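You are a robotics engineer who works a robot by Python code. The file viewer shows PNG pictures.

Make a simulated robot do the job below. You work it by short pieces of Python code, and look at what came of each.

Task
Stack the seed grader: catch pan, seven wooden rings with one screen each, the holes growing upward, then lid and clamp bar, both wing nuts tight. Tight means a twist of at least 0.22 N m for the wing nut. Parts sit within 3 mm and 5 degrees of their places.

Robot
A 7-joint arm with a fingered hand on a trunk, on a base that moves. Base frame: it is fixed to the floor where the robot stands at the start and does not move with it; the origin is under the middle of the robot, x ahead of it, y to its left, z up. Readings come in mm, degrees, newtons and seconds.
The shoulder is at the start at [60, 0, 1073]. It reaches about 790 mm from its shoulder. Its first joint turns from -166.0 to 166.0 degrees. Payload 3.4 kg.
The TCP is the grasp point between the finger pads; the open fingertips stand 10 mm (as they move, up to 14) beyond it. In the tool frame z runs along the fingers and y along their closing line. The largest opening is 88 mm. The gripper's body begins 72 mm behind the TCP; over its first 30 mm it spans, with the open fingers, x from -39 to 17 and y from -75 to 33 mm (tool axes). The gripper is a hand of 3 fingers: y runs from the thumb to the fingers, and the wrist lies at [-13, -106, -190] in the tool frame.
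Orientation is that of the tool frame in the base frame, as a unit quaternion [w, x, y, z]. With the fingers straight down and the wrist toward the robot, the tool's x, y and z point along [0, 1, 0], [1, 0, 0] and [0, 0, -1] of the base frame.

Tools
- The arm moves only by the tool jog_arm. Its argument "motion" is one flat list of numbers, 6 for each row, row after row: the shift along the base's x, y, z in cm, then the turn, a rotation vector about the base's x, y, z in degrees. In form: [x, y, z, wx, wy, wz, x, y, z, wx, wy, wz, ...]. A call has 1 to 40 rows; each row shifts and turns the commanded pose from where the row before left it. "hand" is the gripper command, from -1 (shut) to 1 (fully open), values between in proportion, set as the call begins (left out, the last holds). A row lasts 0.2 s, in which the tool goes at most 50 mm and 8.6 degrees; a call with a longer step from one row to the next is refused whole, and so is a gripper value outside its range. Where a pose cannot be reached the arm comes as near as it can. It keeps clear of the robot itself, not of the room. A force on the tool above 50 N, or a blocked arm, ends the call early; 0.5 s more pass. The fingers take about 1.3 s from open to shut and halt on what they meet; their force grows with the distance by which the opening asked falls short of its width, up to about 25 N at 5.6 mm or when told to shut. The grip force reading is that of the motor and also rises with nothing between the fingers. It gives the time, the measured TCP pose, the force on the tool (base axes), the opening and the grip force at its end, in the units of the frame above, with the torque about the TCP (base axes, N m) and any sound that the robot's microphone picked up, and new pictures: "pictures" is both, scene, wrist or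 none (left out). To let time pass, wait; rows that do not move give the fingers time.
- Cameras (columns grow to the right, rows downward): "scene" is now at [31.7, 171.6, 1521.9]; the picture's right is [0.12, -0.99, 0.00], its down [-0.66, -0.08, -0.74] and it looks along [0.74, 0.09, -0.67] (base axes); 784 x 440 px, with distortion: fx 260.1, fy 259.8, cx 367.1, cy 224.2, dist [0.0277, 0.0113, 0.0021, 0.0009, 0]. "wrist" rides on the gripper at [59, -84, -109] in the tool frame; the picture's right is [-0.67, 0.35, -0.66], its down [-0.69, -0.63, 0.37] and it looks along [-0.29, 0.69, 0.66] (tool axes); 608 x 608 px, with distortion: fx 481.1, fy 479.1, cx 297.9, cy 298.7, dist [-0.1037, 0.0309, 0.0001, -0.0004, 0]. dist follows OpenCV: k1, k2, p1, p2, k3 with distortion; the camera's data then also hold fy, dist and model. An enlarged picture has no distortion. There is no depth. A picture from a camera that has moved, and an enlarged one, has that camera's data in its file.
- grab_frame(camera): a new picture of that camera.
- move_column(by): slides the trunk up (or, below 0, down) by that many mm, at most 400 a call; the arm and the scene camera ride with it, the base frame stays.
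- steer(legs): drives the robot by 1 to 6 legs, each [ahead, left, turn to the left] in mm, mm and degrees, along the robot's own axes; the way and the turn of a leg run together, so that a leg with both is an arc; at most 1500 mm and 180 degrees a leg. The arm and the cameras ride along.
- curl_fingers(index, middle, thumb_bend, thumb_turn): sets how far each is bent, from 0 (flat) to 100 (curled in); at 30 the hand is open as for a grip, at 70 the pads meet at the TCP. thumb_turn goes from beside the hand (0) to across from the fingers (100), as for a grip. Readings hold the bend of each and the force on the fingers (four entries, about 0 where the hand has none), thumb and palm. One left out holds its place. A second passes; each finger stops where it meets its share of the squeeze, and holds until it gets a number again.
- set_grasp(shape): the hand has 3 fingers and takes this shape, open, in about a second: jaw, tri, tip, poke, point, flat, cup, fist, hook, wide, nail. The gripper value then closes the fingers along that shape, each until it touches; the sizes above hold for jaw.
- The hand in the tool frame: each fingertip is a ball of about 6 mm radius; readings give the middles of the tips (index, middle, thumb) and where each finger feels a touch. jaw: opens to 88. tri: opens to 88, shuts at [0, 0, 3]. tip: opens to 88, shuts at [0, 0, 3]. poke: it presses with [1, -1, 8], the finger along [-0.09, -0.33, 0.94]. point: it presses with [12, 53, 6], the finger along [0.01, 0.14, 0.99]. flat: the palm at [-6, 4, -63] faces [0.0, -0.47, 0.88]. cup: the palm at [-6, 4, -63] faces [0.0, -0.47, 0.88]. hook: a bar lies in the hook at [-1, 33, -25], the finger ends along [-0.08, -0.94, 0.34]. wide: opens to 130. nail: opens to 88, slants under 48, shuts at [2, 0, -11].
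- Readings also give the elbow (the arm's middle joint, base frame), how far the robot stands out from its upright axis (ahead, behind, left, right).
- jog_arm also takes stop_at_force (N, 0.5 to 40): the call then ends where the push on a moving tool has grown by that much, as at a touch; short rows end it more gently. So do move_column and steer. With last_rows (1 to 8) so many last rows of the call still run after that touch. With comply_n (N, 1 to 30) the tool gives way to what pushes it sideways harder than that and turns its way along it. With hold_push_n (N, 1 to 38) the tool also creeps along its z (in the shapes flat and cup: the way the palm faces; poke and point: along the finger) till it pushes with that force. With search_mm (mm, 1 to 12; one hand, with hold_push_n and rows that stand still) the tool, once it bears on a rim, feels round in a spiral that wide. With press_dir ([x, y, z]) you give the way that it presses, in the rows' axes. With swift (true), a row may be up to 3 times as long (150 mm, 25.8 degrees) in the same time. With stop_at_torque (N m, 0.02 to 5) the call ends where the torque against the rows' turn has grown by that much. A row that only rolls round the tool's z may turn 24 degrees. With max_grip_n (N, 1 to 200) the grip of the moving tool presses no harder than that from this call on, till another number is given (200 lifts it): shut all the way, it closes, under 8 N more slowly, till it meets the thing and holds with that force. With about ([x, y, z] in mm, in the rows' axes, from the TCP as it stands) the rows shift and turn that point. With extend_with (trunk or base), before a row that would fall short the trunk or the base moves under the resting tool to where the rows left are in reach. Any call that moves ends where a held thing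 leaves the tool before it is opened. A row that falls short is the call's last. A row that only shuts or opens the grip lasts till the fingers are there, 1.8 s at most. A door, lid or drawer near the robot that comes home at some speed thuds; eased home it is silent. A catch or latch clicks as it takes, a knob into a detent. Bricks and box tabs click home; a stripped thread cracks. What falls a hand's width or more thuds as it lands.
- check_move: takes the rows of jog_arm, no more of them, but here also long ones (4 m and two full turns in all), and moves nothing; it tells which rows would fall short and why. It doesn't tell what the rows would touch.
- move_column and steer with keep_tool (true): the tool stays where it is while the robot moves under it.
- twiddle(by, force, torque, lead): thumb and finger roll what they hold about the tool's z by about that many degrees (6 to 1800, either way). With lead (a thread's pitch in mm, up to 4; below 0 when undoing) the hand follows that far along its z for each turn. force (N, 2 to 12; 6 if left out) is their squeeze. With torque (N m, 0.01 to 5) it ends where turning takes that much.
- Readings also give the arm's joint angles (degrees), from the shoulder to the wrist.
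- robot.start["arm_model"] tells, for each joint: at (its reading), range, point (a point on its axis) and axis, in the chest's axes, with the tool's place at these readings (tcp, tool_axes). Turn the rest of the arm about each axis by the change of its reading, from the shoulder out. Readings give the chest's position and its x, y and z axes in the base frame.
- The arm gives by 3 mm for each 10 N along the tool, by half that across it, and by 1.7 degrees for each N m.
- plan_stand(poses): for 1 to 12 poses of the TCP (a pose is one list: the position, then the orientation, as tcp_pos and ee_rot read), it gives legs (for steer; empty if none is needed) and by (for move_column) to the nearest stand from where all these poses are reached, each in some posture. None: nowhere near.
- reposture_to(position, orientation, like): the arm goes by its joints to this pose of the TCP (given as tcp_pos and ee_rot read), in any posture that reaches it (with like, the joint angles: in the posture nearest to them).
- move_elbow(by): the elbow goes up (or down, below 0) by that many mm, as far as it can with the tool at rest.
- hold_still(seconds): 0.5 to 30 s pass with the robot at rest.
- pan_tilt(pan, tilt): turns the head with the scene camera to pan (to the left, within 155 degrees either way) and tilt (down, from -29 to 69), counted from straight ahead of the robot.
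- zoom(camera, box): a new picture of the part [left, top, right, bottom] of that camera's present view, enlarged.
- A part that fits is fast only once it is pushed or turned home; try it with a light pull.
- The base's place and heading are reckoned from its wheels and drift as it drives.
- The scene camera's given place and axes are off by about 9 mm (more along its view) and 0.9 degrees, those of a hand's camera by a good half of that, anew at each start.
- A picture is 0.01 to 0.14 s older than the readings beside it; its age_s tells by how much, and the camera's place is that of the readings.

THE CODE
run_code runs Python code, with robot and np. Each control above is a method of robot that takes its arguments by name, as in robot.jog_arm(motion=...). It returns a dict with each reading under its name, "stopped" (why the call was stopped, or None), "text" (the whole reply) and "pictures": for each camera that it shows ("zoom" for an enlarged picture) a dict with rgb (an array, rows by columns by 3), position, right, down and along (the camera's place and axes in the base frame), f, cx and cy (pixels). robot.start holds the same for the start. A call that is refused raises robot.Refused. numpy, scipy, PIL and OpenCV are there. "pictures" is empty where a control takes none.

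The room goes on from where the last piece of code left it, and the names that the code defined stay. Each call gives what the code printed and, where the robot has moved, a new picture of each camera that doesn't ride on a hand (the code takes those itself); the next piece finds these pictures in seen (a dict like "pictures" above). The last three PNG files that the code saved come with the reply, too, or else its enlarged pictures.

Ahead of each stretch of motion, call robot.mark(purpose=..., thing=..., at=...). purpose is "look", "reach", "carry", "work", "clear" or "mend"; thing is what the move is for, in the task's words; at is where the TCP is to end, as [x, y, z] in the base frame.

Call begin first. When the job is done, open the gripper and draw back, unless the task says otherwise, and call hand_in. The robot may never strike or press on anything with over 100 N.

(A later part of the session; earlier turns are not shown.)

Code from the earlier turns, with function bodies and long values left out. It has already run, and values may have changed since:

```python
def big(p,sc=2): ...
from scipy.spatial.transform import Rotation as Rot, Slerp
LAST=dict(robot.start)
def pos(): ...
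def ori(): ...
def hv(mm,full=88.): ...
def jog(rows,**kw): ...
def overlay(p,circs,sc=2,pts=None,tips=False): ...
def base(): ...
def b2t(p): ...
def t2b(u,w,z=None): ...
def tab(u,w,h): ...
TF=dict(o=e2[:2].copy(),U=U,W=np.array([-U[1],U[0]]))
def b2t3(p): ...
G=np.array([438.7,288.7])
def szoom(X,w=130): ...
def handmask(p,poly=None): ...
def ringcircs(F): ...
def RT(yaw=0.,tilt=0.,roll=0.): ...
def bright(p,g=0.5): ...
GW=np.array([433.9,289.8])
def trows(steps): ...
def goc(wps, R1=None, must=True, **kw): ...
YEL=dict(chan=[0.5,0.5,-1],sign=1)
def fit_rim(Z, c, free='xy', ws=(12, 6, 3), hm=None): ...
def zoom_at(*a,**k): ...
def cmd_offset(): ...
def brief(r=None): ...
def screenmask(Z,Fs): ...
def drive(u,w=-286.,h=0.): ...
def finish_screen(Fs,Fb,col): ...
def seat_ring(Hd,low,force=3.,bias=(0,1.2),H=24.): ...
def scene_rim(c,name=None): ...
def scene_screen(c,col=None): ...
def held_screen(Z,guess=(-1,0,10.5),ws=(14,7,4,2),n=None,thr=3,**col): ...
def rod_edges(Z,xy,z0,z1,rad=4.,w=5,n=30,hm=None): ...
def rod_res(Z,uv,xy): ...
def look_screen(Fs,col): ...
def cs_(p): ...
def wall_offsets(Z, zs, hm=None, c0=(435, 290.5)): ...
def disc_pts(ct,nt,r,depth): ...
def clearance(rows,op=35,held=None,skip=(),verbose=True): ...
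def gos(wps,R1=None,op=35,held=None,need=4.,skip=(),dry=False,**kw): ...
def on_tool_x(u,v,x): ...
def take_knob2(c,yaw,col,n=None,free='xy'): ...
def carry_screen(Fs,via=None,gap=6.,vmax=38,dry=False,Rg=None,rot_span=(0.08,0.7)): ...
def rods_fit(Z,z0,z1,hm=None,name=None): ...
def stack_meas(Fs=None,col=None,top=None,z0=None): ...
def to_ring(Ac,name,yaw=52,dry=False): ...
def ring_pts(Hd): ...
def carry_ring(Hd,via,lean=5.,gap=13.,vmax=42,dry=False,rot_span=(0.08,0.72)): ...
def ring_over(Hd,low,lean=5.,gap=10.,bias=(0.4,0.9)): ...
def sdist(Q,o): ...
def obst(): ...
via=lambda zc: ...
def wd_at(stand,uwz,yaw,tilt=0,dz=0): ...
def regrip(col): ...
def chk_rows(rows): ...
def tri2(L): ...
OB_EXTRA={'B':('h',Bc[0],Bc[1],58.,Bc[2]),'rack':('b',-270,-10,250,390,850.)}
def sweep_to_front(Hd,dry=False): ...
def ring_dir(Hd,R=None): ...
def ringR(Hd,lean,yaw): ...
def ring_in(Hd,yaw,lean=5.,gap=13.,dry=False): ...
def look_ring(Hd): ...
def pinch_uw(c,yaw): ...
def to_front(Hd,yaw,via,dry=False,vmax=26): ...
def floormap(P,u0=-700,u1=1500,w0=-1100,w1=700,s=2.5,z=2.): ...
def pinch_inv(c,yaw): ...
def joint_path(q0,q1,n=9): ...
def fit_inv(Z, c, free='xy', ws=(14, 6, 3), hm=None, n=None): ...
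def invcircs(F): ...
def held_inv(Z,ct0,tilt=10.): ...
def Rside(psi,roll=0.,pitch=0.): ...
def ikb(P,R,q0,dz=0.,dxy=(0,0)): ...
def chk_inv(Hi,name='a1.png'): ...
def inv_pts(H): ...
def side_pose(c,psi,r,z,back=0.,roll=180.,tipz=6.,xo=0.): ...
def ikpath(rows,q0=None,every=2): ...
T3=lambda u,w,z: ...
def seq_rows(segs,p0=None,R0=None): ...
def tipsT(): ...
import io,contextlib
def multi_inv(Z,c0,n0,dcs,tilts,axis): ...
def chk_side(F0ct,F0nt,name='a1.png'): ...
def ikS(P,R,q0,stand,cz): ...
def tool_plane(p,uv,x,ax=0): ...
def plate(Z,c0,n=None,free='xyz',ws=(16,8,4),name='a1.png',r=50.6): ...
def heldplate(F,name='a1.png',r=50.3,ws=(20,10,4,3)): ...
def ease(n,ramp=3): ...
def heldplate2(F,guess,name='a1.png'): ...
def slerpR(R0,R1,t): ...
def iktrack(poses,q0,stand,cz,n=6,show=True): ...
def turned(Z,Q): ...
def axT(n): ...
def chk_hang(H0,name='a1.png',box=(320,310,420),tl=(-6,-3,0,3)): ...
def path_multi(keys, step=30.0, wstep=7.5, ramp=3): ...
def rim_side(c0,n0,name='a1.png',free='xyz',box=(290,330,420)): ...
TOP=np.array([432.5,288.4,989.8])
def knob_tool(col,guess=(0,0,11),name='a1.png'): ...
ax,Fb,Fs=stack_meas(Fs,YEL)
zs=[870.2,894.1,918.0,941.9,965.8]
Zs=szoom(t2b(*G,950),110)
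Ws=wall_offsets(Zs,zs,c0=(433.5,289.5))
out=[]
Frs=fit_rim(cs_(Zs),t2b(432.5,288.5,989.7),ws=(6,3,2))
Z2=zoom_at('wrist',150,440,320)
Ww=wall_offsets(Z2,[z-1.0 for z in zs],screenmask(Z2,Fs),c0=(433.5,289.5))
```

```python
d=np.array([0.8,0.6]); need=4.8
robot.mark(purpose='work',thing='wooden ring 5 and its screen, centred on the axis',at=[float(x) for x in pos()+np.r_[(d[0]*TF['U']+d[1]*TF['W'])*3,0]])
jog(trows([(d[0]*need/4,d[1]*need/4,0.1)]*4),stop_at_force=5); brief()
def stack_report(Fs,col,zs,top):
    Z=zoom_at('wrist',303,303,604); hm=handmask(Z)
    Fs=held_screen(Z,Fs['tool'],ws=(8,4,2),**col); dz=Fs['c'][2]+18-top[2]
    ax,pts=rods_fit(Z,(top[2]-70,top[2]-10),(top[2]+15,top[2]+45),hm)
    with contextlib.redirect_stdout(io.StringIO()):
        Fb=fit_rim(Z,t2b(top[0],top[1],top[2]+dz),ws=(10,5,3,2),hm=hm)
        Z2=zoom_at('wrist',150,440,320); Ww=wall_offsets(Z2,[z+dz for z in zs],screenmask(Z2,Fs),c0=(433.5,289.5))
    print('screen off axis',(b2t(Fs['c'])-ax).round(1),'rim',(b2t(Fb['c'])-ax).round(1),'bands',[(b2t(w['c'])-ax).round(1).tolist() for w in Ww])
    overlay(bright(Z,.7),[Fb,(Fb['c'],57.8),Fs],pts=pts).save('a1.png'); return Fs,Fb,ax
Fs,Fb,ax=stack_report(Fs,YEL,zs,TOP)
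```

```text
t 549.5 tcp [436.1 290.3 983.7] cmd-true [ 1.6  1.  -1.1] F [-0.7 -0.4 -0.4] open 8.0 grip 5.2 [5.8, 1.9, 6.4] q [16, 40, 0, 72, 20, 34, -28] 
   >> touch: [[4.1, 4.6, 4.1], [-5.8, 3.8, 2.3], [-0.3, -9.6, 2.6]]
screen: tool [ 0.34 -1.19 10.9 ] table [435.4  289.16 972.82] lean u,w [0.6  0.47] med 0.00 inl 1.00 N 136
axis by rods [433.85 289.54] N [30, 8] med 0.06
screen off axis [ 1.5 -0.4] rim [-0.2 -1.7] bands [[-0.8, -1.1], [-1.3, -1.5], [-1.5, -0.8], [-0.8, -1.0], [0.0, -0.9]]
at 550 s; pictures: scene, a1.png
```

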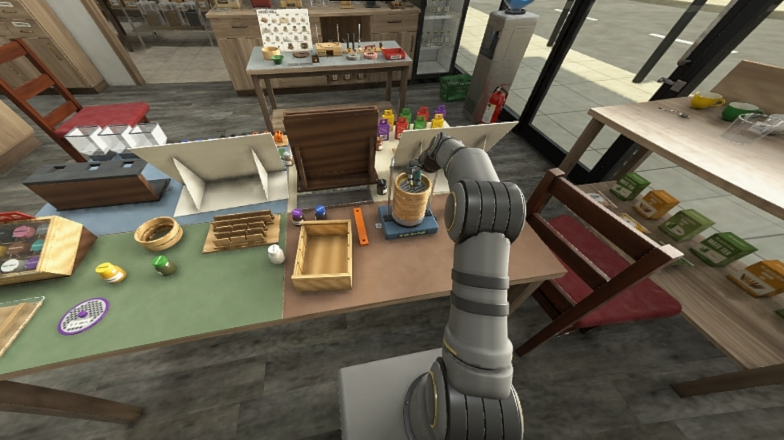

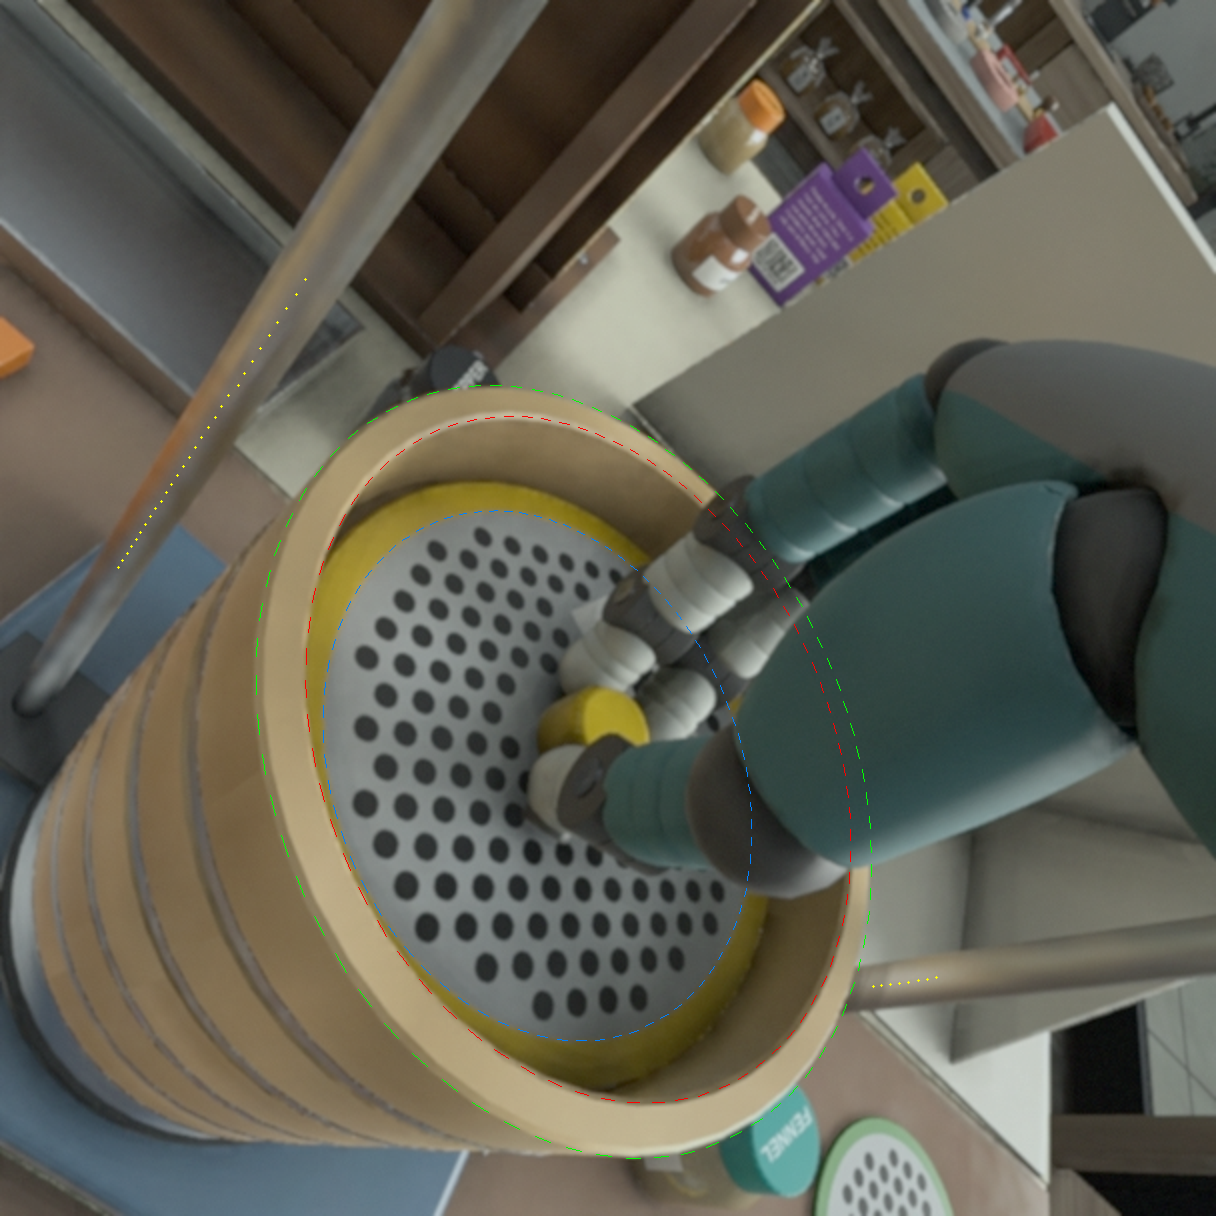

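```python
TOP=np.array([433.6,288.8,989.8]); print({k:(v[0],)+tuple(round(float(x)) for x in v[1:]) for k,v in obst().items()})
def leave_stack(end,op=30,name='screen',R1=None):
    p=b2t3(pos()); zc=TOP[2]+28
    robot.mark(purpose='clear',thing=name,at=[float(x) for x in T3(*end)])
    r=gos([T3(p[0],p[1],zc),T3(p[0],190,zc+3),T3(*end)],R1,op=op,skip=('stack',),vmax=40,acc=9,blend=[14,30],pre=3,hand=hv(op,130),need=8,rot_span=(0.3,1)); brief(); return r
leave_stack((380,165,1000),name='4 mm screen',R1=RT(0,-5))
Zs=szoom(t2b(*G,960),120); big(Zs,2).save('a1.png')
```

```text
{'stack': ('h', 434, 289, 58, 990), 'rodL': ('c', 360, 290, 4, 1089), 'rodR': ('c', 508, 290, 4, 1089), 'gbase': ('b', 341, 527, 220, 360, 835), 'box': ('b', 50, 228, 55, 268, 879), 'salt': ('c', -27, 206, 22, 860), 'oregano': ('c', -358, 225, 22, 860), 'turmeric': ('c', -498, 227, 25, 860), 'fennel': ('c', 619, 320, 22, 860), 'rack': ('b', -270, -10, 250, 390, 850), 'B': ('h', -413, 365, 58, 854), 'table': ('b', -900, 860, 0, 900, 800)}
clearance (9 rows): rodR 22.7 (row 0, pt 29)
t 554.3 tcp [379.1 166.6 999.8] cmd-true [ 0.9 -1.3  0.1] F [-0.4 -0.4  0.7] open 28.8 grip 0.0 [0.1, 0.0, 0.0] q [18, 8, 7, 117, 27, 15, -35]
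at 554 s; pictures: scene, a1.png
```

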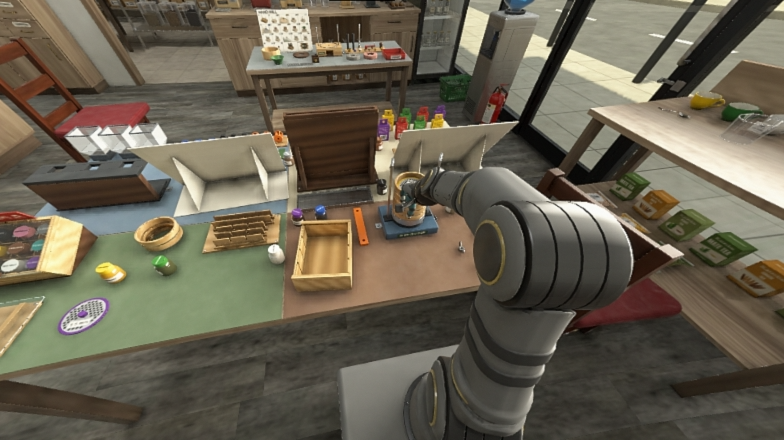

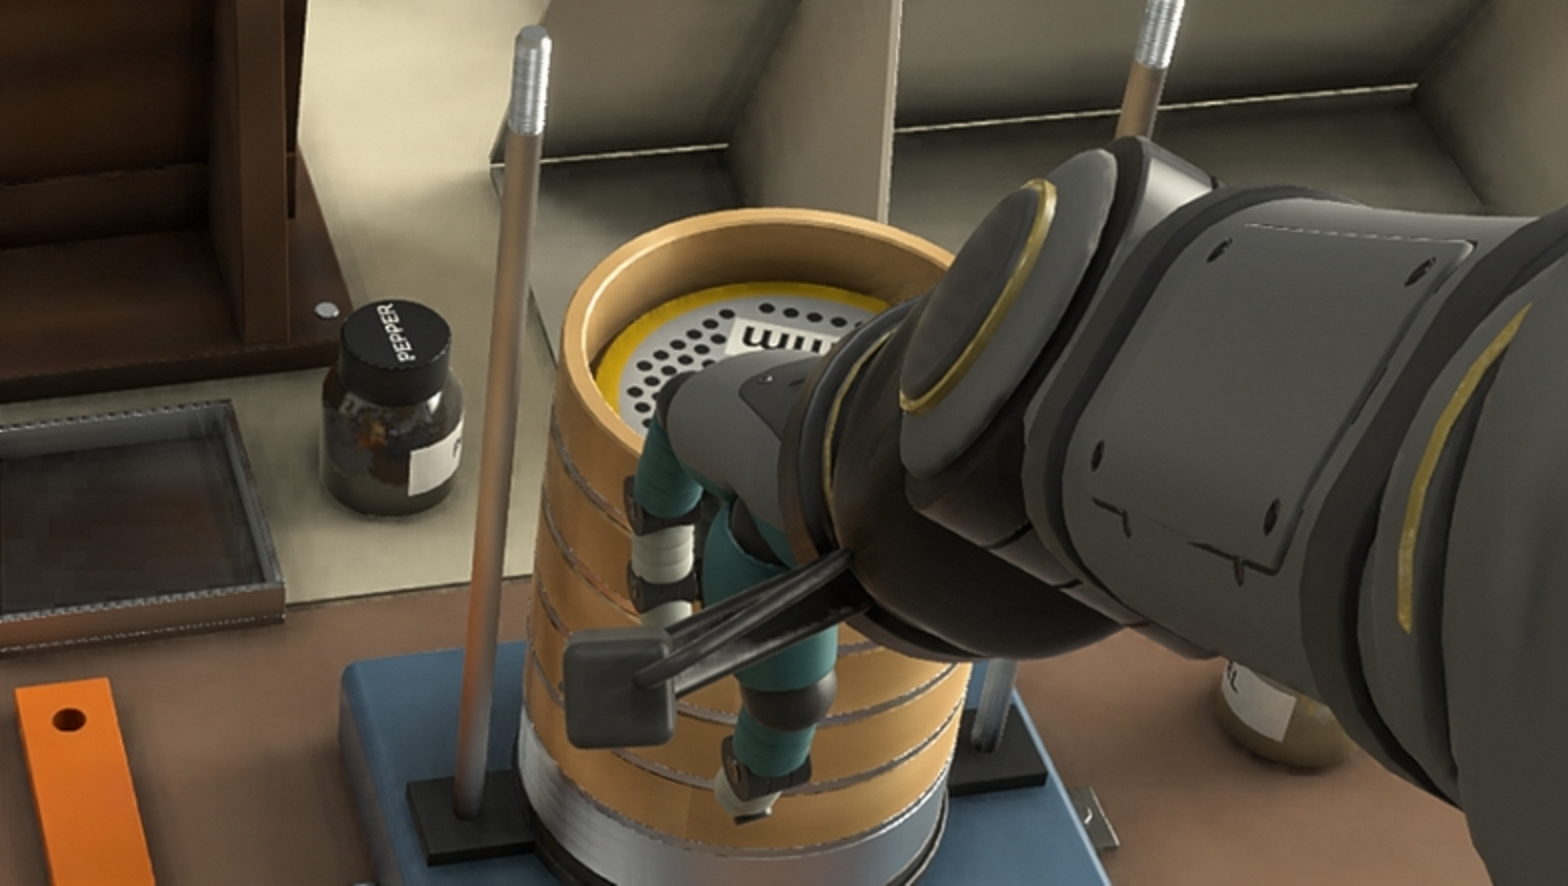

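```python
robot.mark(purpose='reach',thing='wooden ring 6',at=[float(x) for x in T3(-413,310,847)])
drive(-380.,-335.)
Bc=scene_rim((-413.5,364,853.8),'a2.png')
c55=scene_screen((-529,116),dict(chan=[0.5,-1,0.5],sign=1)); print(c55)
```

```text
[[14.6, 703.7, 0.15]]
t 558.2 tcp [-336.1  175.3 1000.6] cmd-true [-0.7  0.3 -0.9] F [-0.3 -0.5  0. ] open 28.8 grip 0.1 [0.0, 0.1, 0.1] q [18, 8, 7, 117, 27, 15, -35] 
reloc: turn -0.51, shift at grader [ 1.5  -1.52] inliers 11/11 fennel(0.2,0.2) oregano(-0.7,-0.1) turmeric(-0.4,0.0) k1(1.1,-0.0) s7(-0.9,0.3) s5(0.3,0.1) pepper(-0.8,-0.3) boxc(0.7,1.6) basec(1.3,-1.5) sheetc(-0.6,-0.2) nut2(-0.3,0.0)
robot in table frame [-379.78 -352.49] heading 1.0
rim [-408.92  362.23  853.8 ] med 0.07 inl 0.99 N 168
   -> [-413.62  363.03  853.8 ]
 c [  685.41 -1075.91   802.4 ] r 44.31 tilt [0. 0.] med 0.25 inl 1.00 N 180
[-526.4  115.4  802.4]
at 558 s; pictures: scene, a2.png
```

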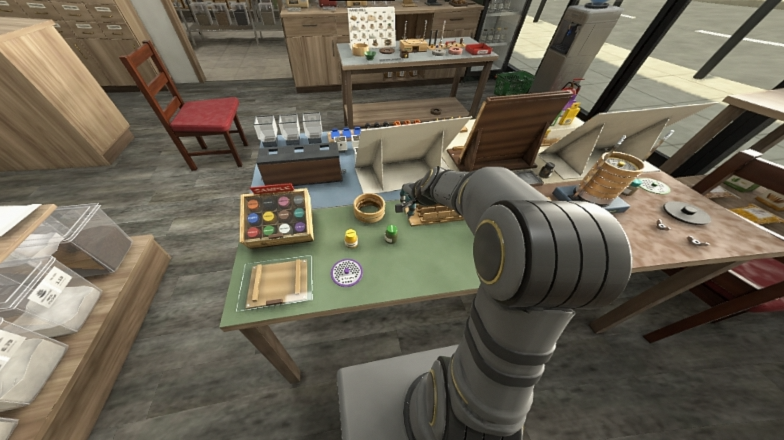

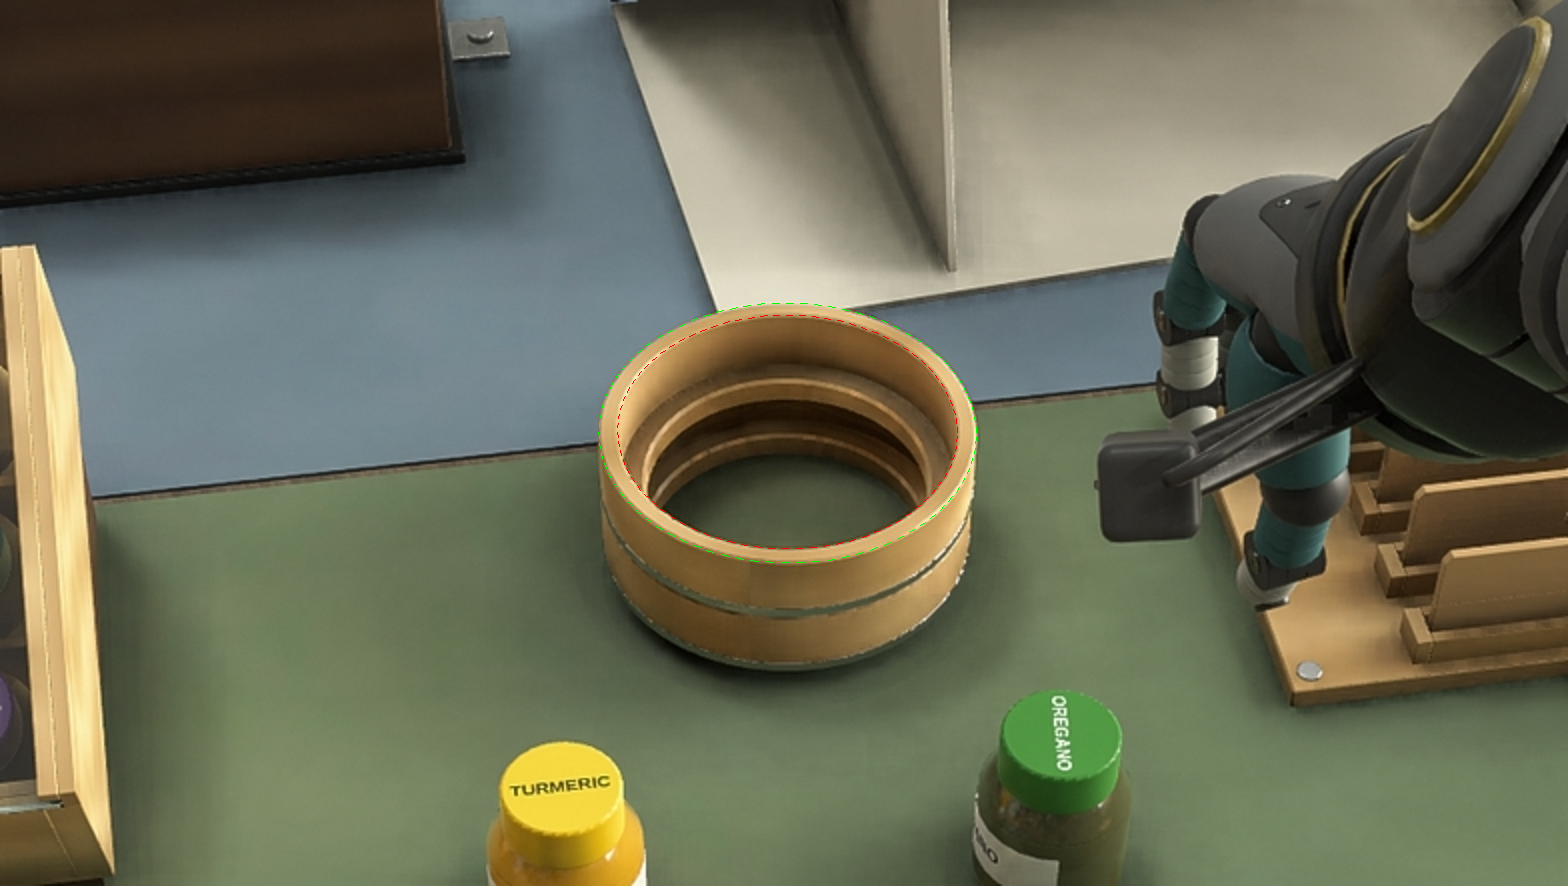

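```python
def reach_ring(Bc,yaw=0.,via=()):
    pu=pinch_uw(Bc,yaw); OB_EXTRA['B']=('h',Bc[0],Bc[1],58.,Bc[2])
    r=gos([T3(*v) for v in via]+[T3(*pu,Bc[2]+55),T3(*pu,Bc[2]-6.3)],RT(yaw,-7),op=30,vmax=40,acc=8,blend=[40]*len(via)+[34],hand=hv(30,130),need=4,rot_span=(0,0.6)); brief()
    Z=zoom_at('wrist',320,300,400); F=fit_rim(Z,t2b(*Bc),ws=(10,5,2),hm=handmask(Z),free='xyz'); k=ori().T@(F['c']-pos()); print('ring in tool',k,'depth',F['c'][2]-pos()[2],LAST['fingertips'])
    overlay(bright(Z,.8),[F,(F['c'],57.8)],tips=True).save('a1.png'); return F,k
Fr,k=reach_ring(Bc)
```

```text
clearance (11 rows): B 6.8 (row 10, pt 0)
t 560.9 tcp [-413.8  307.9  847.4] cmd-true [ 0.9  0.6 -0. ] F [ 0.3  0.4 -0.1] open 28.8 grip 0.1 [0.0, 0.0, 0.1] q [-4, 51, -5, 83, 19, 2, -14] 
rim [-412.87  360.3   855.15] med 0.10 inl 0.99 N 67
ring in tool [-1.03 52.93 -1.53] depth 7.729877200691135 [[5.1, 20.9, 3.1], [-8.6, 21.0, 3.6], [0.1, -22.3, 2.5]]
at 561 s; pictures: scene, a1.png
```

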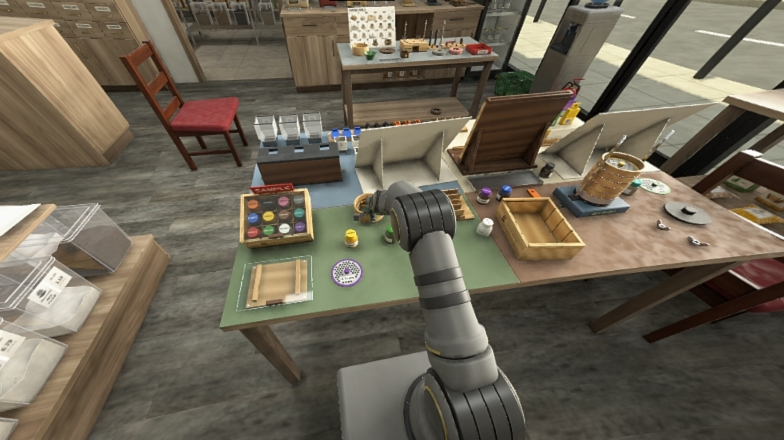

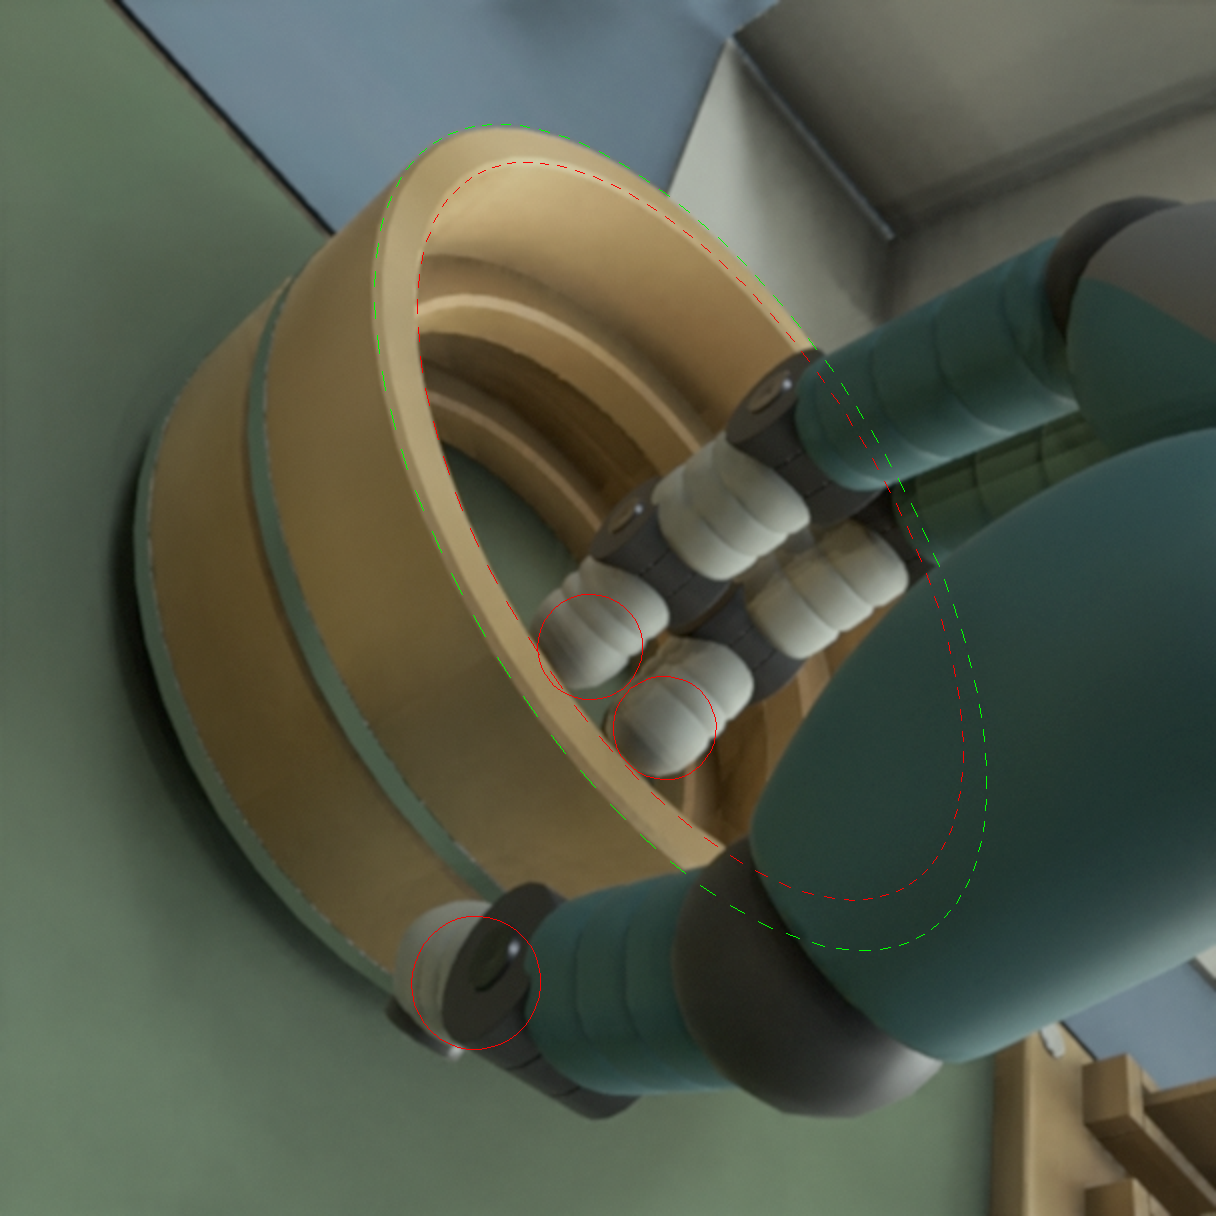

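```python
jog([[0]*6]*2,hand=-1,max_grip_n=18); brief(); print(LAST['fingertips'])
robot.mark(purpose='carry',thing='wooden ring 6',at=[float(x) for x in t2b(GW[0],GW[1]-55,TOP[2]+18)])
goc([pos()+cmd_offset()+[0,0,34]],None,vmax=13,acc=4); brief(); print(LAST['fingertips'])
Z=zoom_at('wrist',320,340,420); H=fit_held2(Z,[0,12,0,9.5,0,0],rng=(9,8,6)); overlay(bright(Z,.8),ringcircs(H),pts=H['pts'],tips=True).save('a1.png')
```

```text
t 562.7 tcp [-413.3  307.8  846.9] cmd-true [0.5 0.8 0.8] F [-0.3 -0.2 -0.4] open 4.1 grip 15.9 [5.8, 4.2, 10.3] q [-4, 52, -5, 83, 19, 2, -14] 
   >> mean force: [-0.2, 0.17, 0.11] / touch: [[5.4, 2.4, 1.8], [-10.1, 2.5, 2.0], [-0.3, -3.5, 2.3]]
[[5.2, 5.1, 3.2], [-8.8, 5.5, 2.3], [0.2, -7.9, 2.7]]
t 564.7 tcp [-412.4  309.7  881.5] cmd-true [-0.5 -1.3  0. ] F [-0.   0.4 -0.6] open 3.1 grip 16.1 [9.8, 5.7, 14.6] q [-6, 47, -7, 84, 19, 6, -14] 
   >> touch: [[6.8, 1.9, 2.0], [-10.5, 3.0, 2.3], [-0.2, -4.0, 1.6]]
[[6.8, 5.5, 2.7], [-9.9, 7.3, 2.9], [-0.4, -6.0, 2.0]]
held: yaw -1.1 tilt 8.9 roll 1.1 depth 10.7 slack 0.9 0.0 | table c [-412.33  365.78  887.2 ] lean u,w [0.9  2.29] med 0.21 N 168
at 565 s; pictures: scene, a1.png
```

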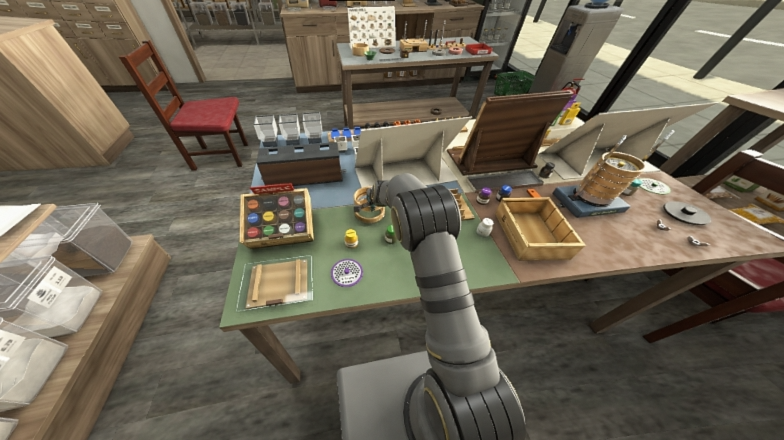

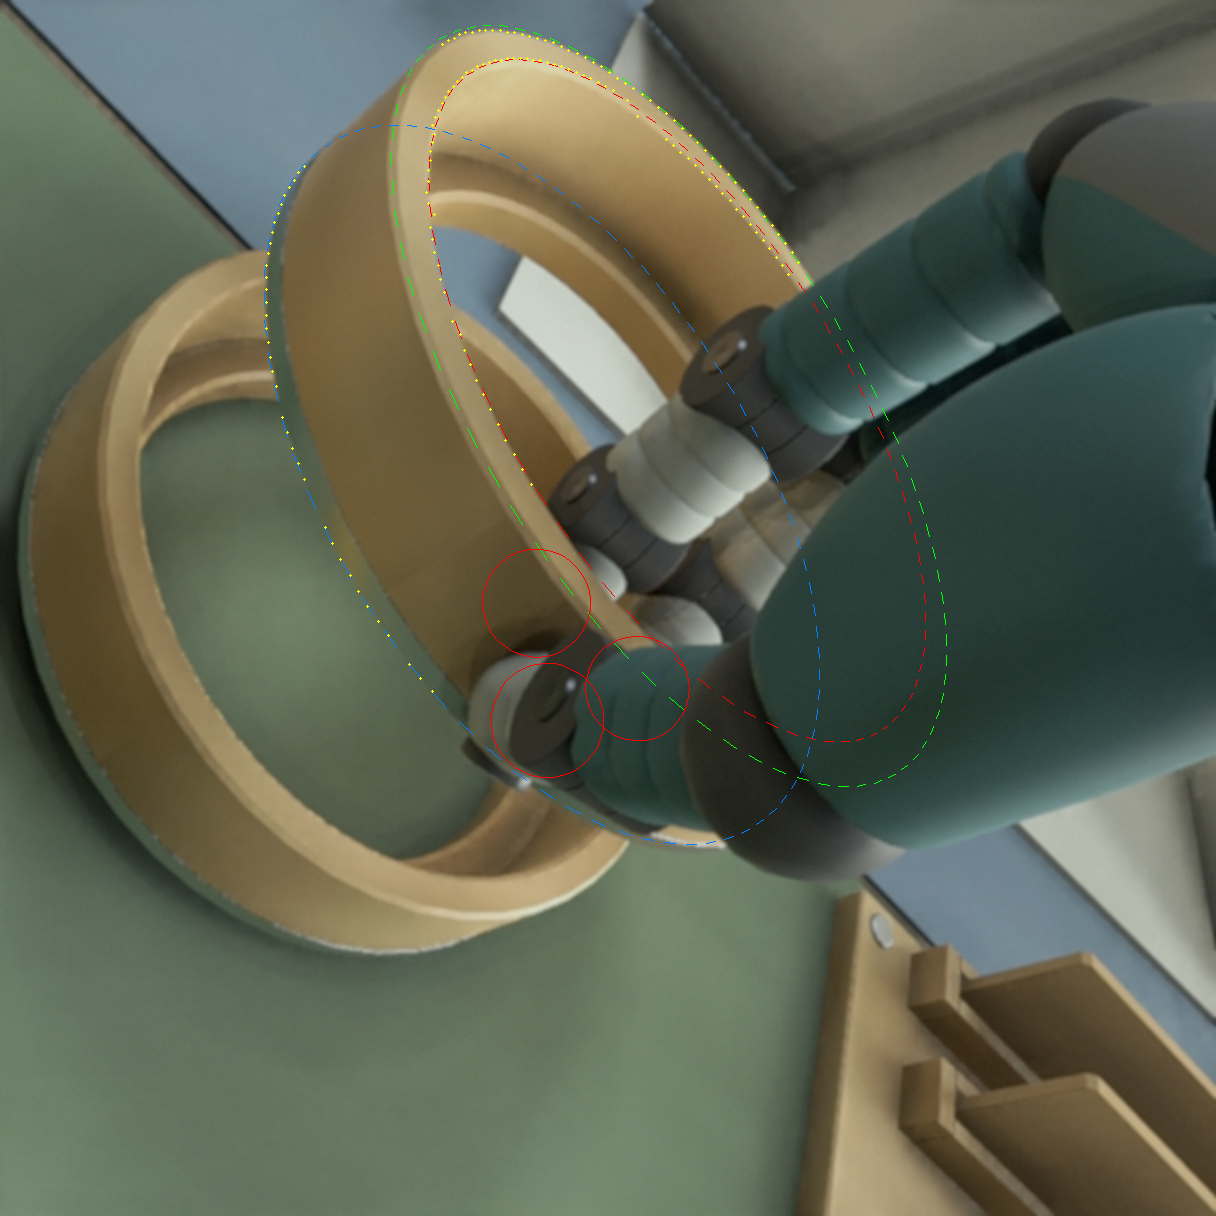

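```python
OB_EXTRA['B']=('h',-413.,363.,58.,829.7)
def before_drive(P,R,stand):
    # pose now that becomes (P,R) once the base stands at stand
    b0=base(); b1=np.array(tab(*stand,0.)); th=np.radians(b0[2]-b1[2]); Q=Rot.from_euler('z',th).as_matrix()
    return Q@(P-np.r_[b1[:2],0])+np.r_[b0[:2],0],Q@R
def ring_home(H,stand,dry=False):
    R1=ringR(H,3.,0.); Pf=t2b(GW[0],165,TOP[2]+55)-R1@H['ct']; Pc,Rc_=before_drive(Pf,R1,stand); p=b2t3(pos()); c=b2t3(Pc)
    r=gos([T3(p[0]+0.1*(c[0]-p[0]),p[1]-10,max(p[2]+30,925)),Pc],Rc_,op=4,held=ring_pts(H),need=8,vmax=28,acc=5,blend=30,dry=dry)
    if dry: return
    brief(); print(LAST['fingertips']); assert not r['stopped']
    Z=zoom_at('wrist',320,340,420); H2=fit_held2(Z,H['x'],rng=(9,6,6)); overlay(bright(Z,.8),ringcircs(H2),pts=H2['pts'],tips=True).save('a1.png')
    if abs(H2['x'][0])>9 or LAST['fingertips'][2][0]>3: print('DRIFT: not driving'); return H2
    drive(*stand); print(LAST['fingertips'])
    Z=zoom_at('wrist',320,340,420); H3=fit_held2(Z,H2['x'],rng=(9,6,6)); overlay(bright(Z,.8),ringcircs(H3),pts=H3['pts'],tips=True).save('a2.png'); return H3
H3=ring_home(H,(324.,-335.))
```

```text
clearance (17 rows): 
t 568.4 tcp [-276.7   91.  1038.3] cmd-true [-0.2  2.3  1.5] F [-0.3  0.1 -0.4] open 2.6 grip 12.7 [7.4, 5.7, 11.3] q [42, -9, 15, 128, 46, 27, -62] 
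   >> touch: [[6.0, 2.5, 2.3], [-9.5, 3.1, 1.7], [-0.8, -4.0, 2.5]]
[[5.1, 5.0, 2.9], [-10.4, 6.3, 2.7], [-1.5, -7.9, 2.8]]
held: yaw -1.4 tilt 11.3 roll -0.7 depth 10.2 slack 0.5 0.0 | table c [-278.06  147.03 1040.82] lean u,w [-1.79  4.96] med 0.18 N 172
[[11.6, -703.6, -0.96]]
t 572.3 tcp [ 436.9  116.1 1039.9] cmd-true [ 0.8 -0.5 -0.4] F [ 0.1  0.9 -0.7] open 3.2 grip 12.9 [7.2, 5.6, 11.5] q [42, -9, 15, 128, 46, 27, -62] 
   >> touch: [[5.7, 2.8, 2.4], [-10.6, 3.1, 2.2], [-0.9, -4.0, 2.9]]
reloc: turn -0.56, shift at grader [10.17 -9.78] inliers 9/9 oregano(0.0,-0.1) turmeric(0.3,-0.0) salt(0.0,0.0) k1(-0.1,0.0) s5(0.0,-0.0) pepper(0.0,0.3) boxc(-0.1,0.1) basec(-0.2,-0.4) nut2(-0.1,0.1)
robot in table frame [ 325.53 -313.5 ] heading 1.5
[[5.1, 5.0, 2.9], [-10.4, 6.3, 2.7], [-1.5, -7.9, 2.8]]
held: yaw -0.4 tilt 11.5 roll -0.8 depth 10.2 slack 0.8 0.0 | table c [ 427.79  182.1  1042.35] lean u,w [-1.98  4.99] med 0.10 N 166
at 572 s; pictures: scene, a1.png, a2.png
```

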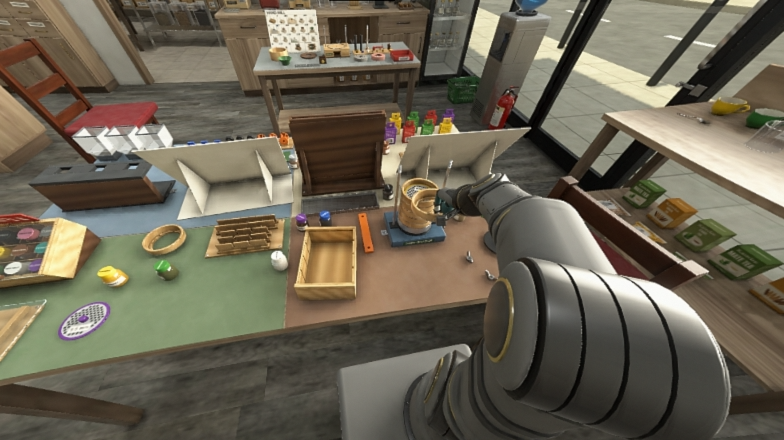

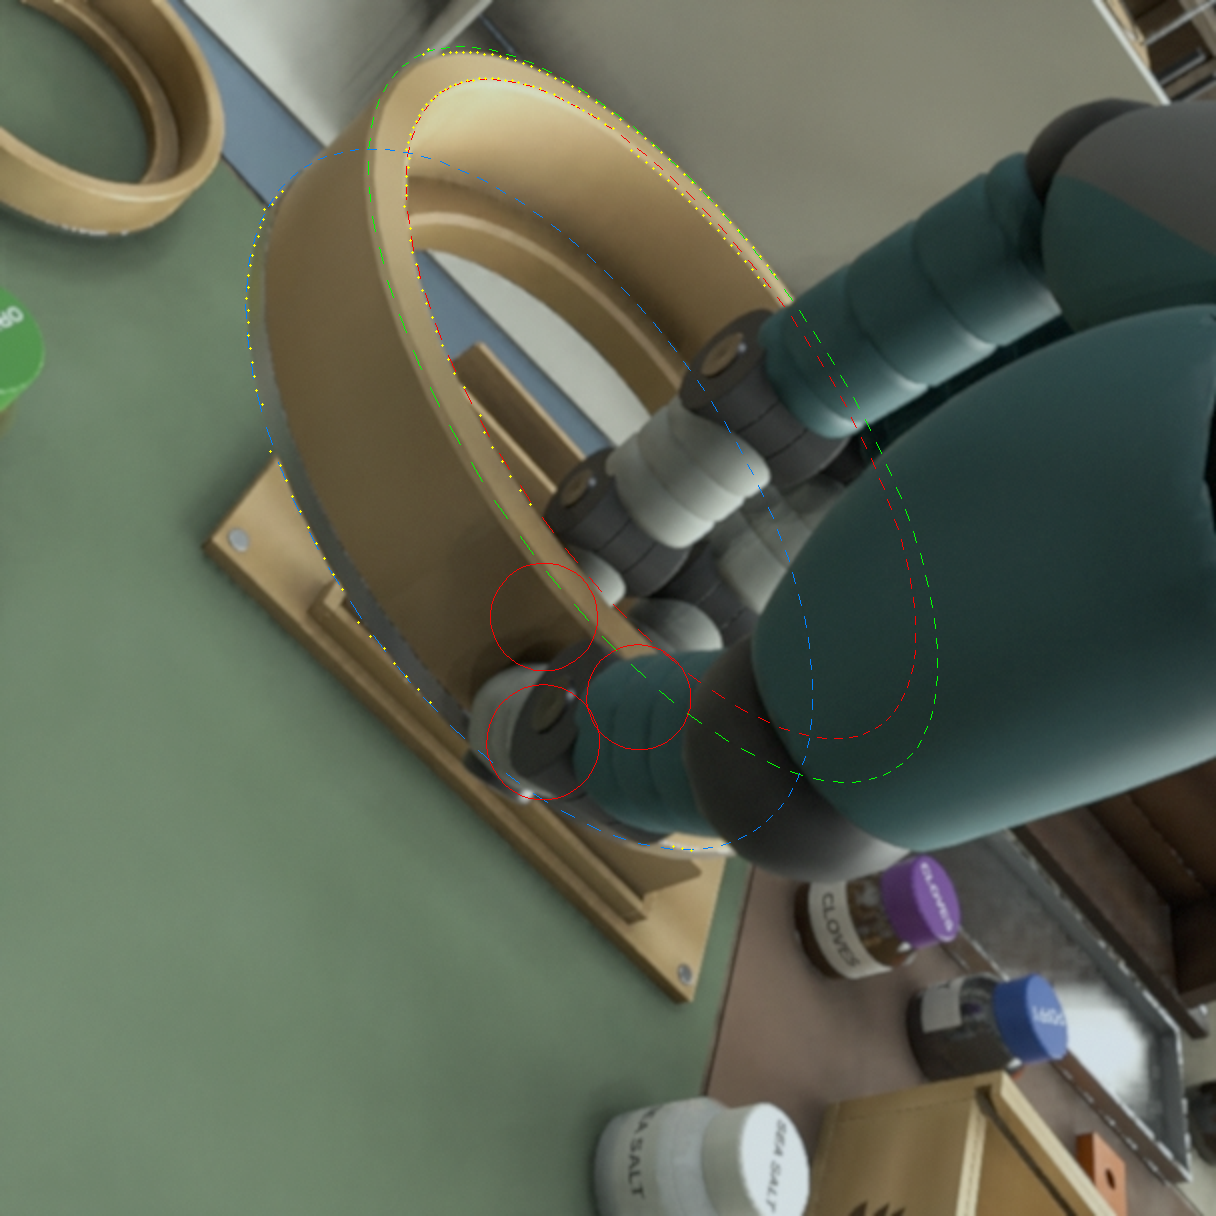

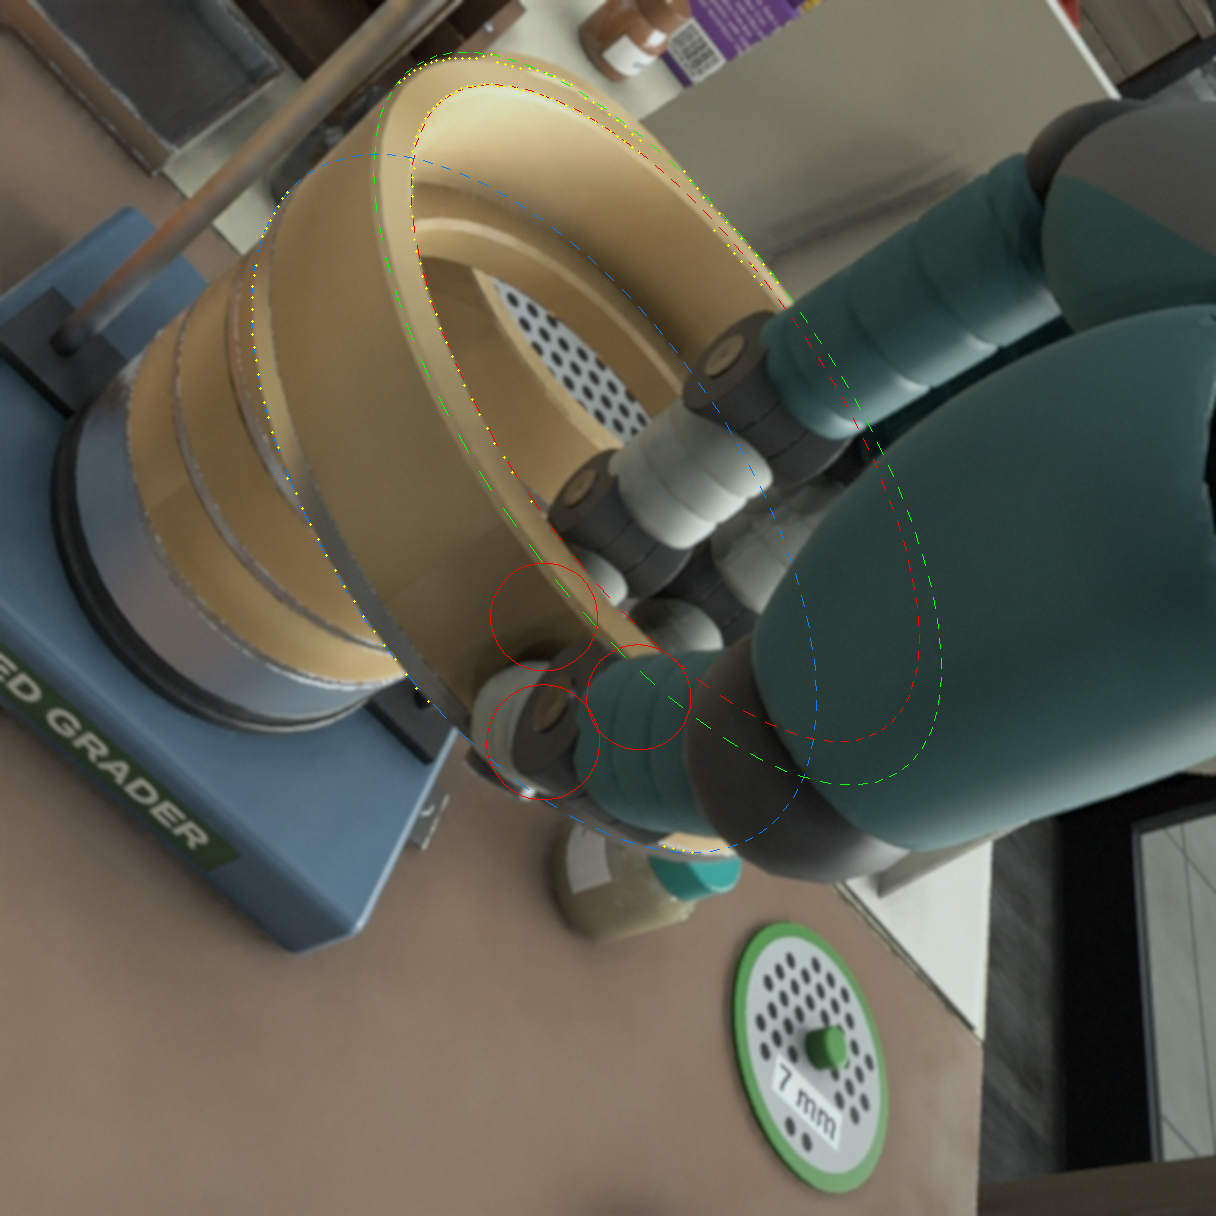

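```python
import inspect
robot.mark(purpose='carry', thing='sixth wooden ring', at=[float(x) for x in t2b(434,233,1016)])
ring_in(H3,0.); brief()
H,Fb=look_ring(H3)
print(b2t3(H['c']),H['x'],b2t3(Fb['c']))
```

```text
clearance (9 rows): stack 8.7 (row 8, pt 142), rodL 11.6 (row 8, pt 43), rodR 12.0 (row 8, pt 61)
t 574.5 tcp [ 433.5  233.7 1029.9] cmd-true [-0.2  0.4 -0.6] F [-0.1  0.6 -0.5] open 2.8 grip 13.0 [7.3, 5.7, 11.6] q [35, 14, 16, 104, 26, 23, -39] 
   >> touch: [[6.1, 1.7, 2.1], [-10.4, 2.7, 1.9], [0.0, -3.5, 2.6]]
held: yaw 0.3 tilt 12.2 roll -0.4 depth 10.9 slack 0.0 -0.0 | table c [ 434.7   289.34 1032.19] lean u,w [0.53 5.93] med 0.19 N 166
below [434.97 288.37 989.8 ] med 0.06 inl 1.00 N 61
[ 434.7   289.34 1032.19] [ 0.3  12.2  -0.42 10.88  0.01 -0.  ] [434.97 288.37 989.8 ]
at 575 s; pictures: scene, a1.png
```

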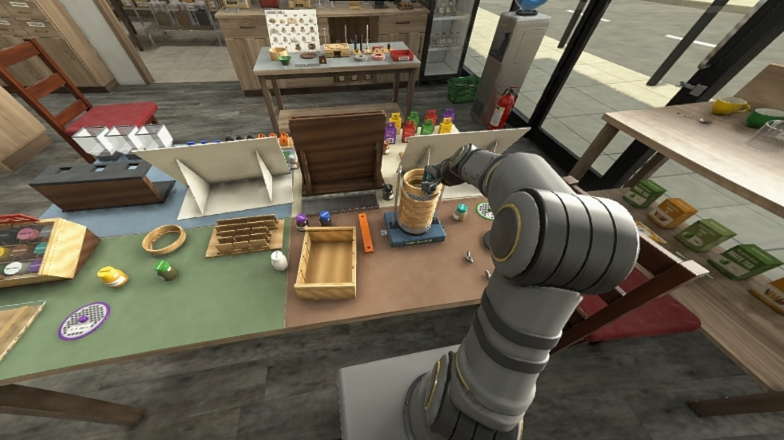

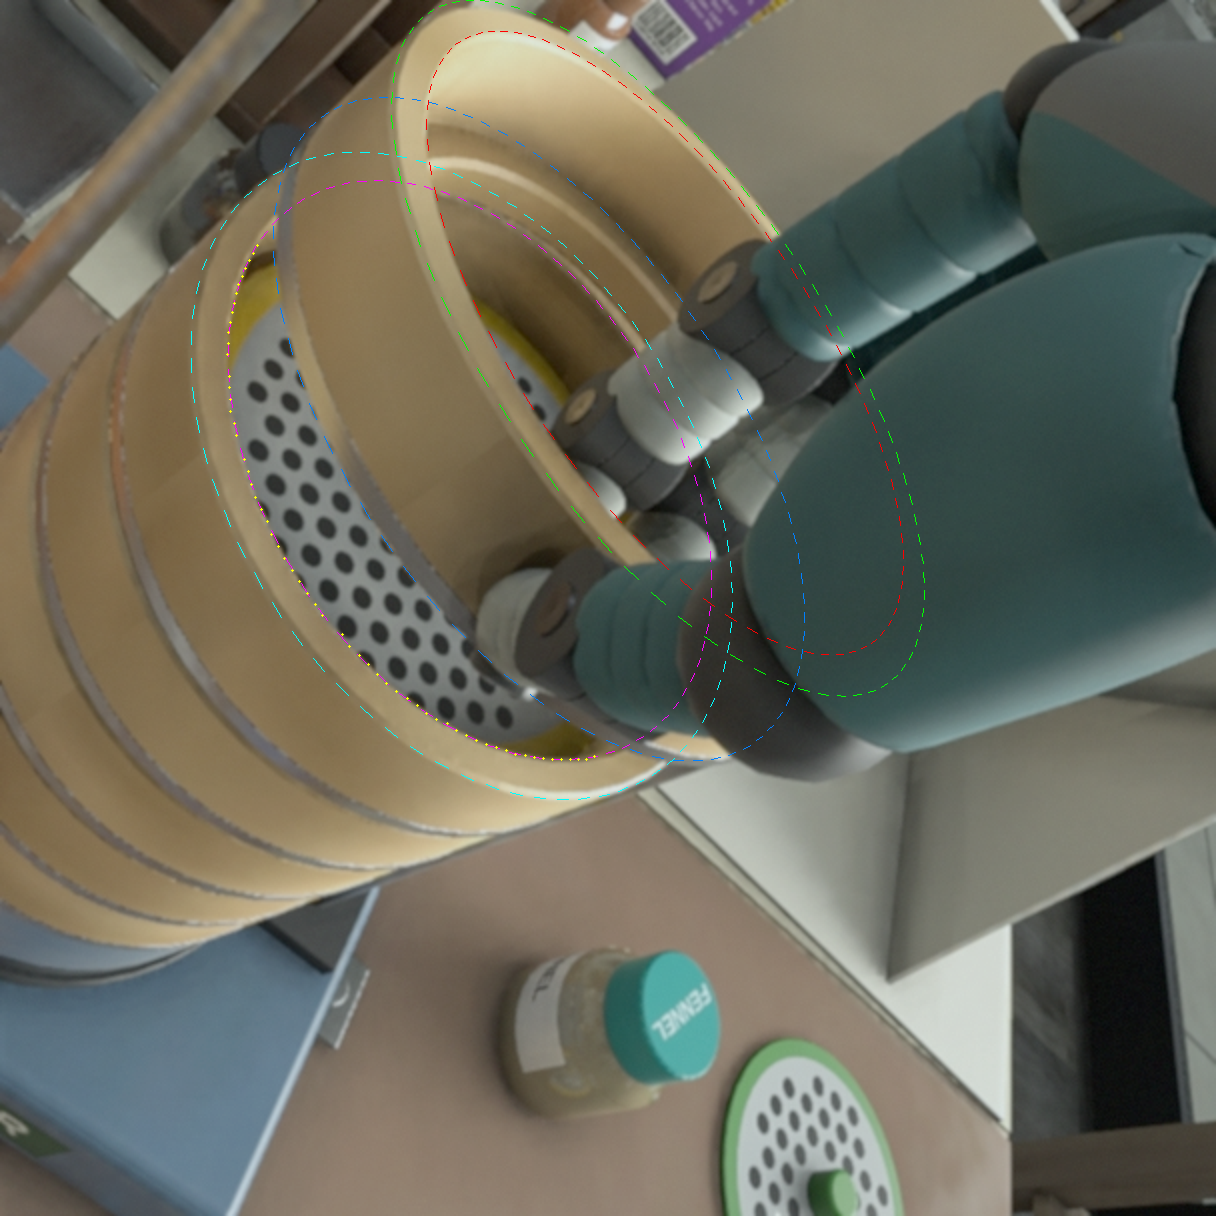

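```python
low=b2t3(Fb['c'])
H2=seat_ring(H,low,force=3.,bias=(0.6,0.6))
```

```text
t 577.6 tcp [ 434.3  234.2 1005.3] cmd-true [ 0.2 -0.  -0.5] F [-0.3 -0.6  0.9] open 3.3 grip 15.5 [7.3, 8.1, 14.1] q [36, 17, 18, 106, 29, 19, -43] | stopped
   >> touch: [[6.1, 1.2, 2.0], [-10.9, 1.9, 2.0], [-1.0, -2.9, 2.3]] / stopped in row 11
miss [-0.19  0.11 -0.55]
held: yaw 0.7 tilt 6.2 roll -0.8 depth 11.0 slack -0.3 0.0 | table c [ 435.82  288.66 1013.59] lean u,w [ 0.05 -0.21] med 0.18 N 145
against its place [ 0.84  0.28 -0.21]
at 578 s; pictures: scene, a2.png
```

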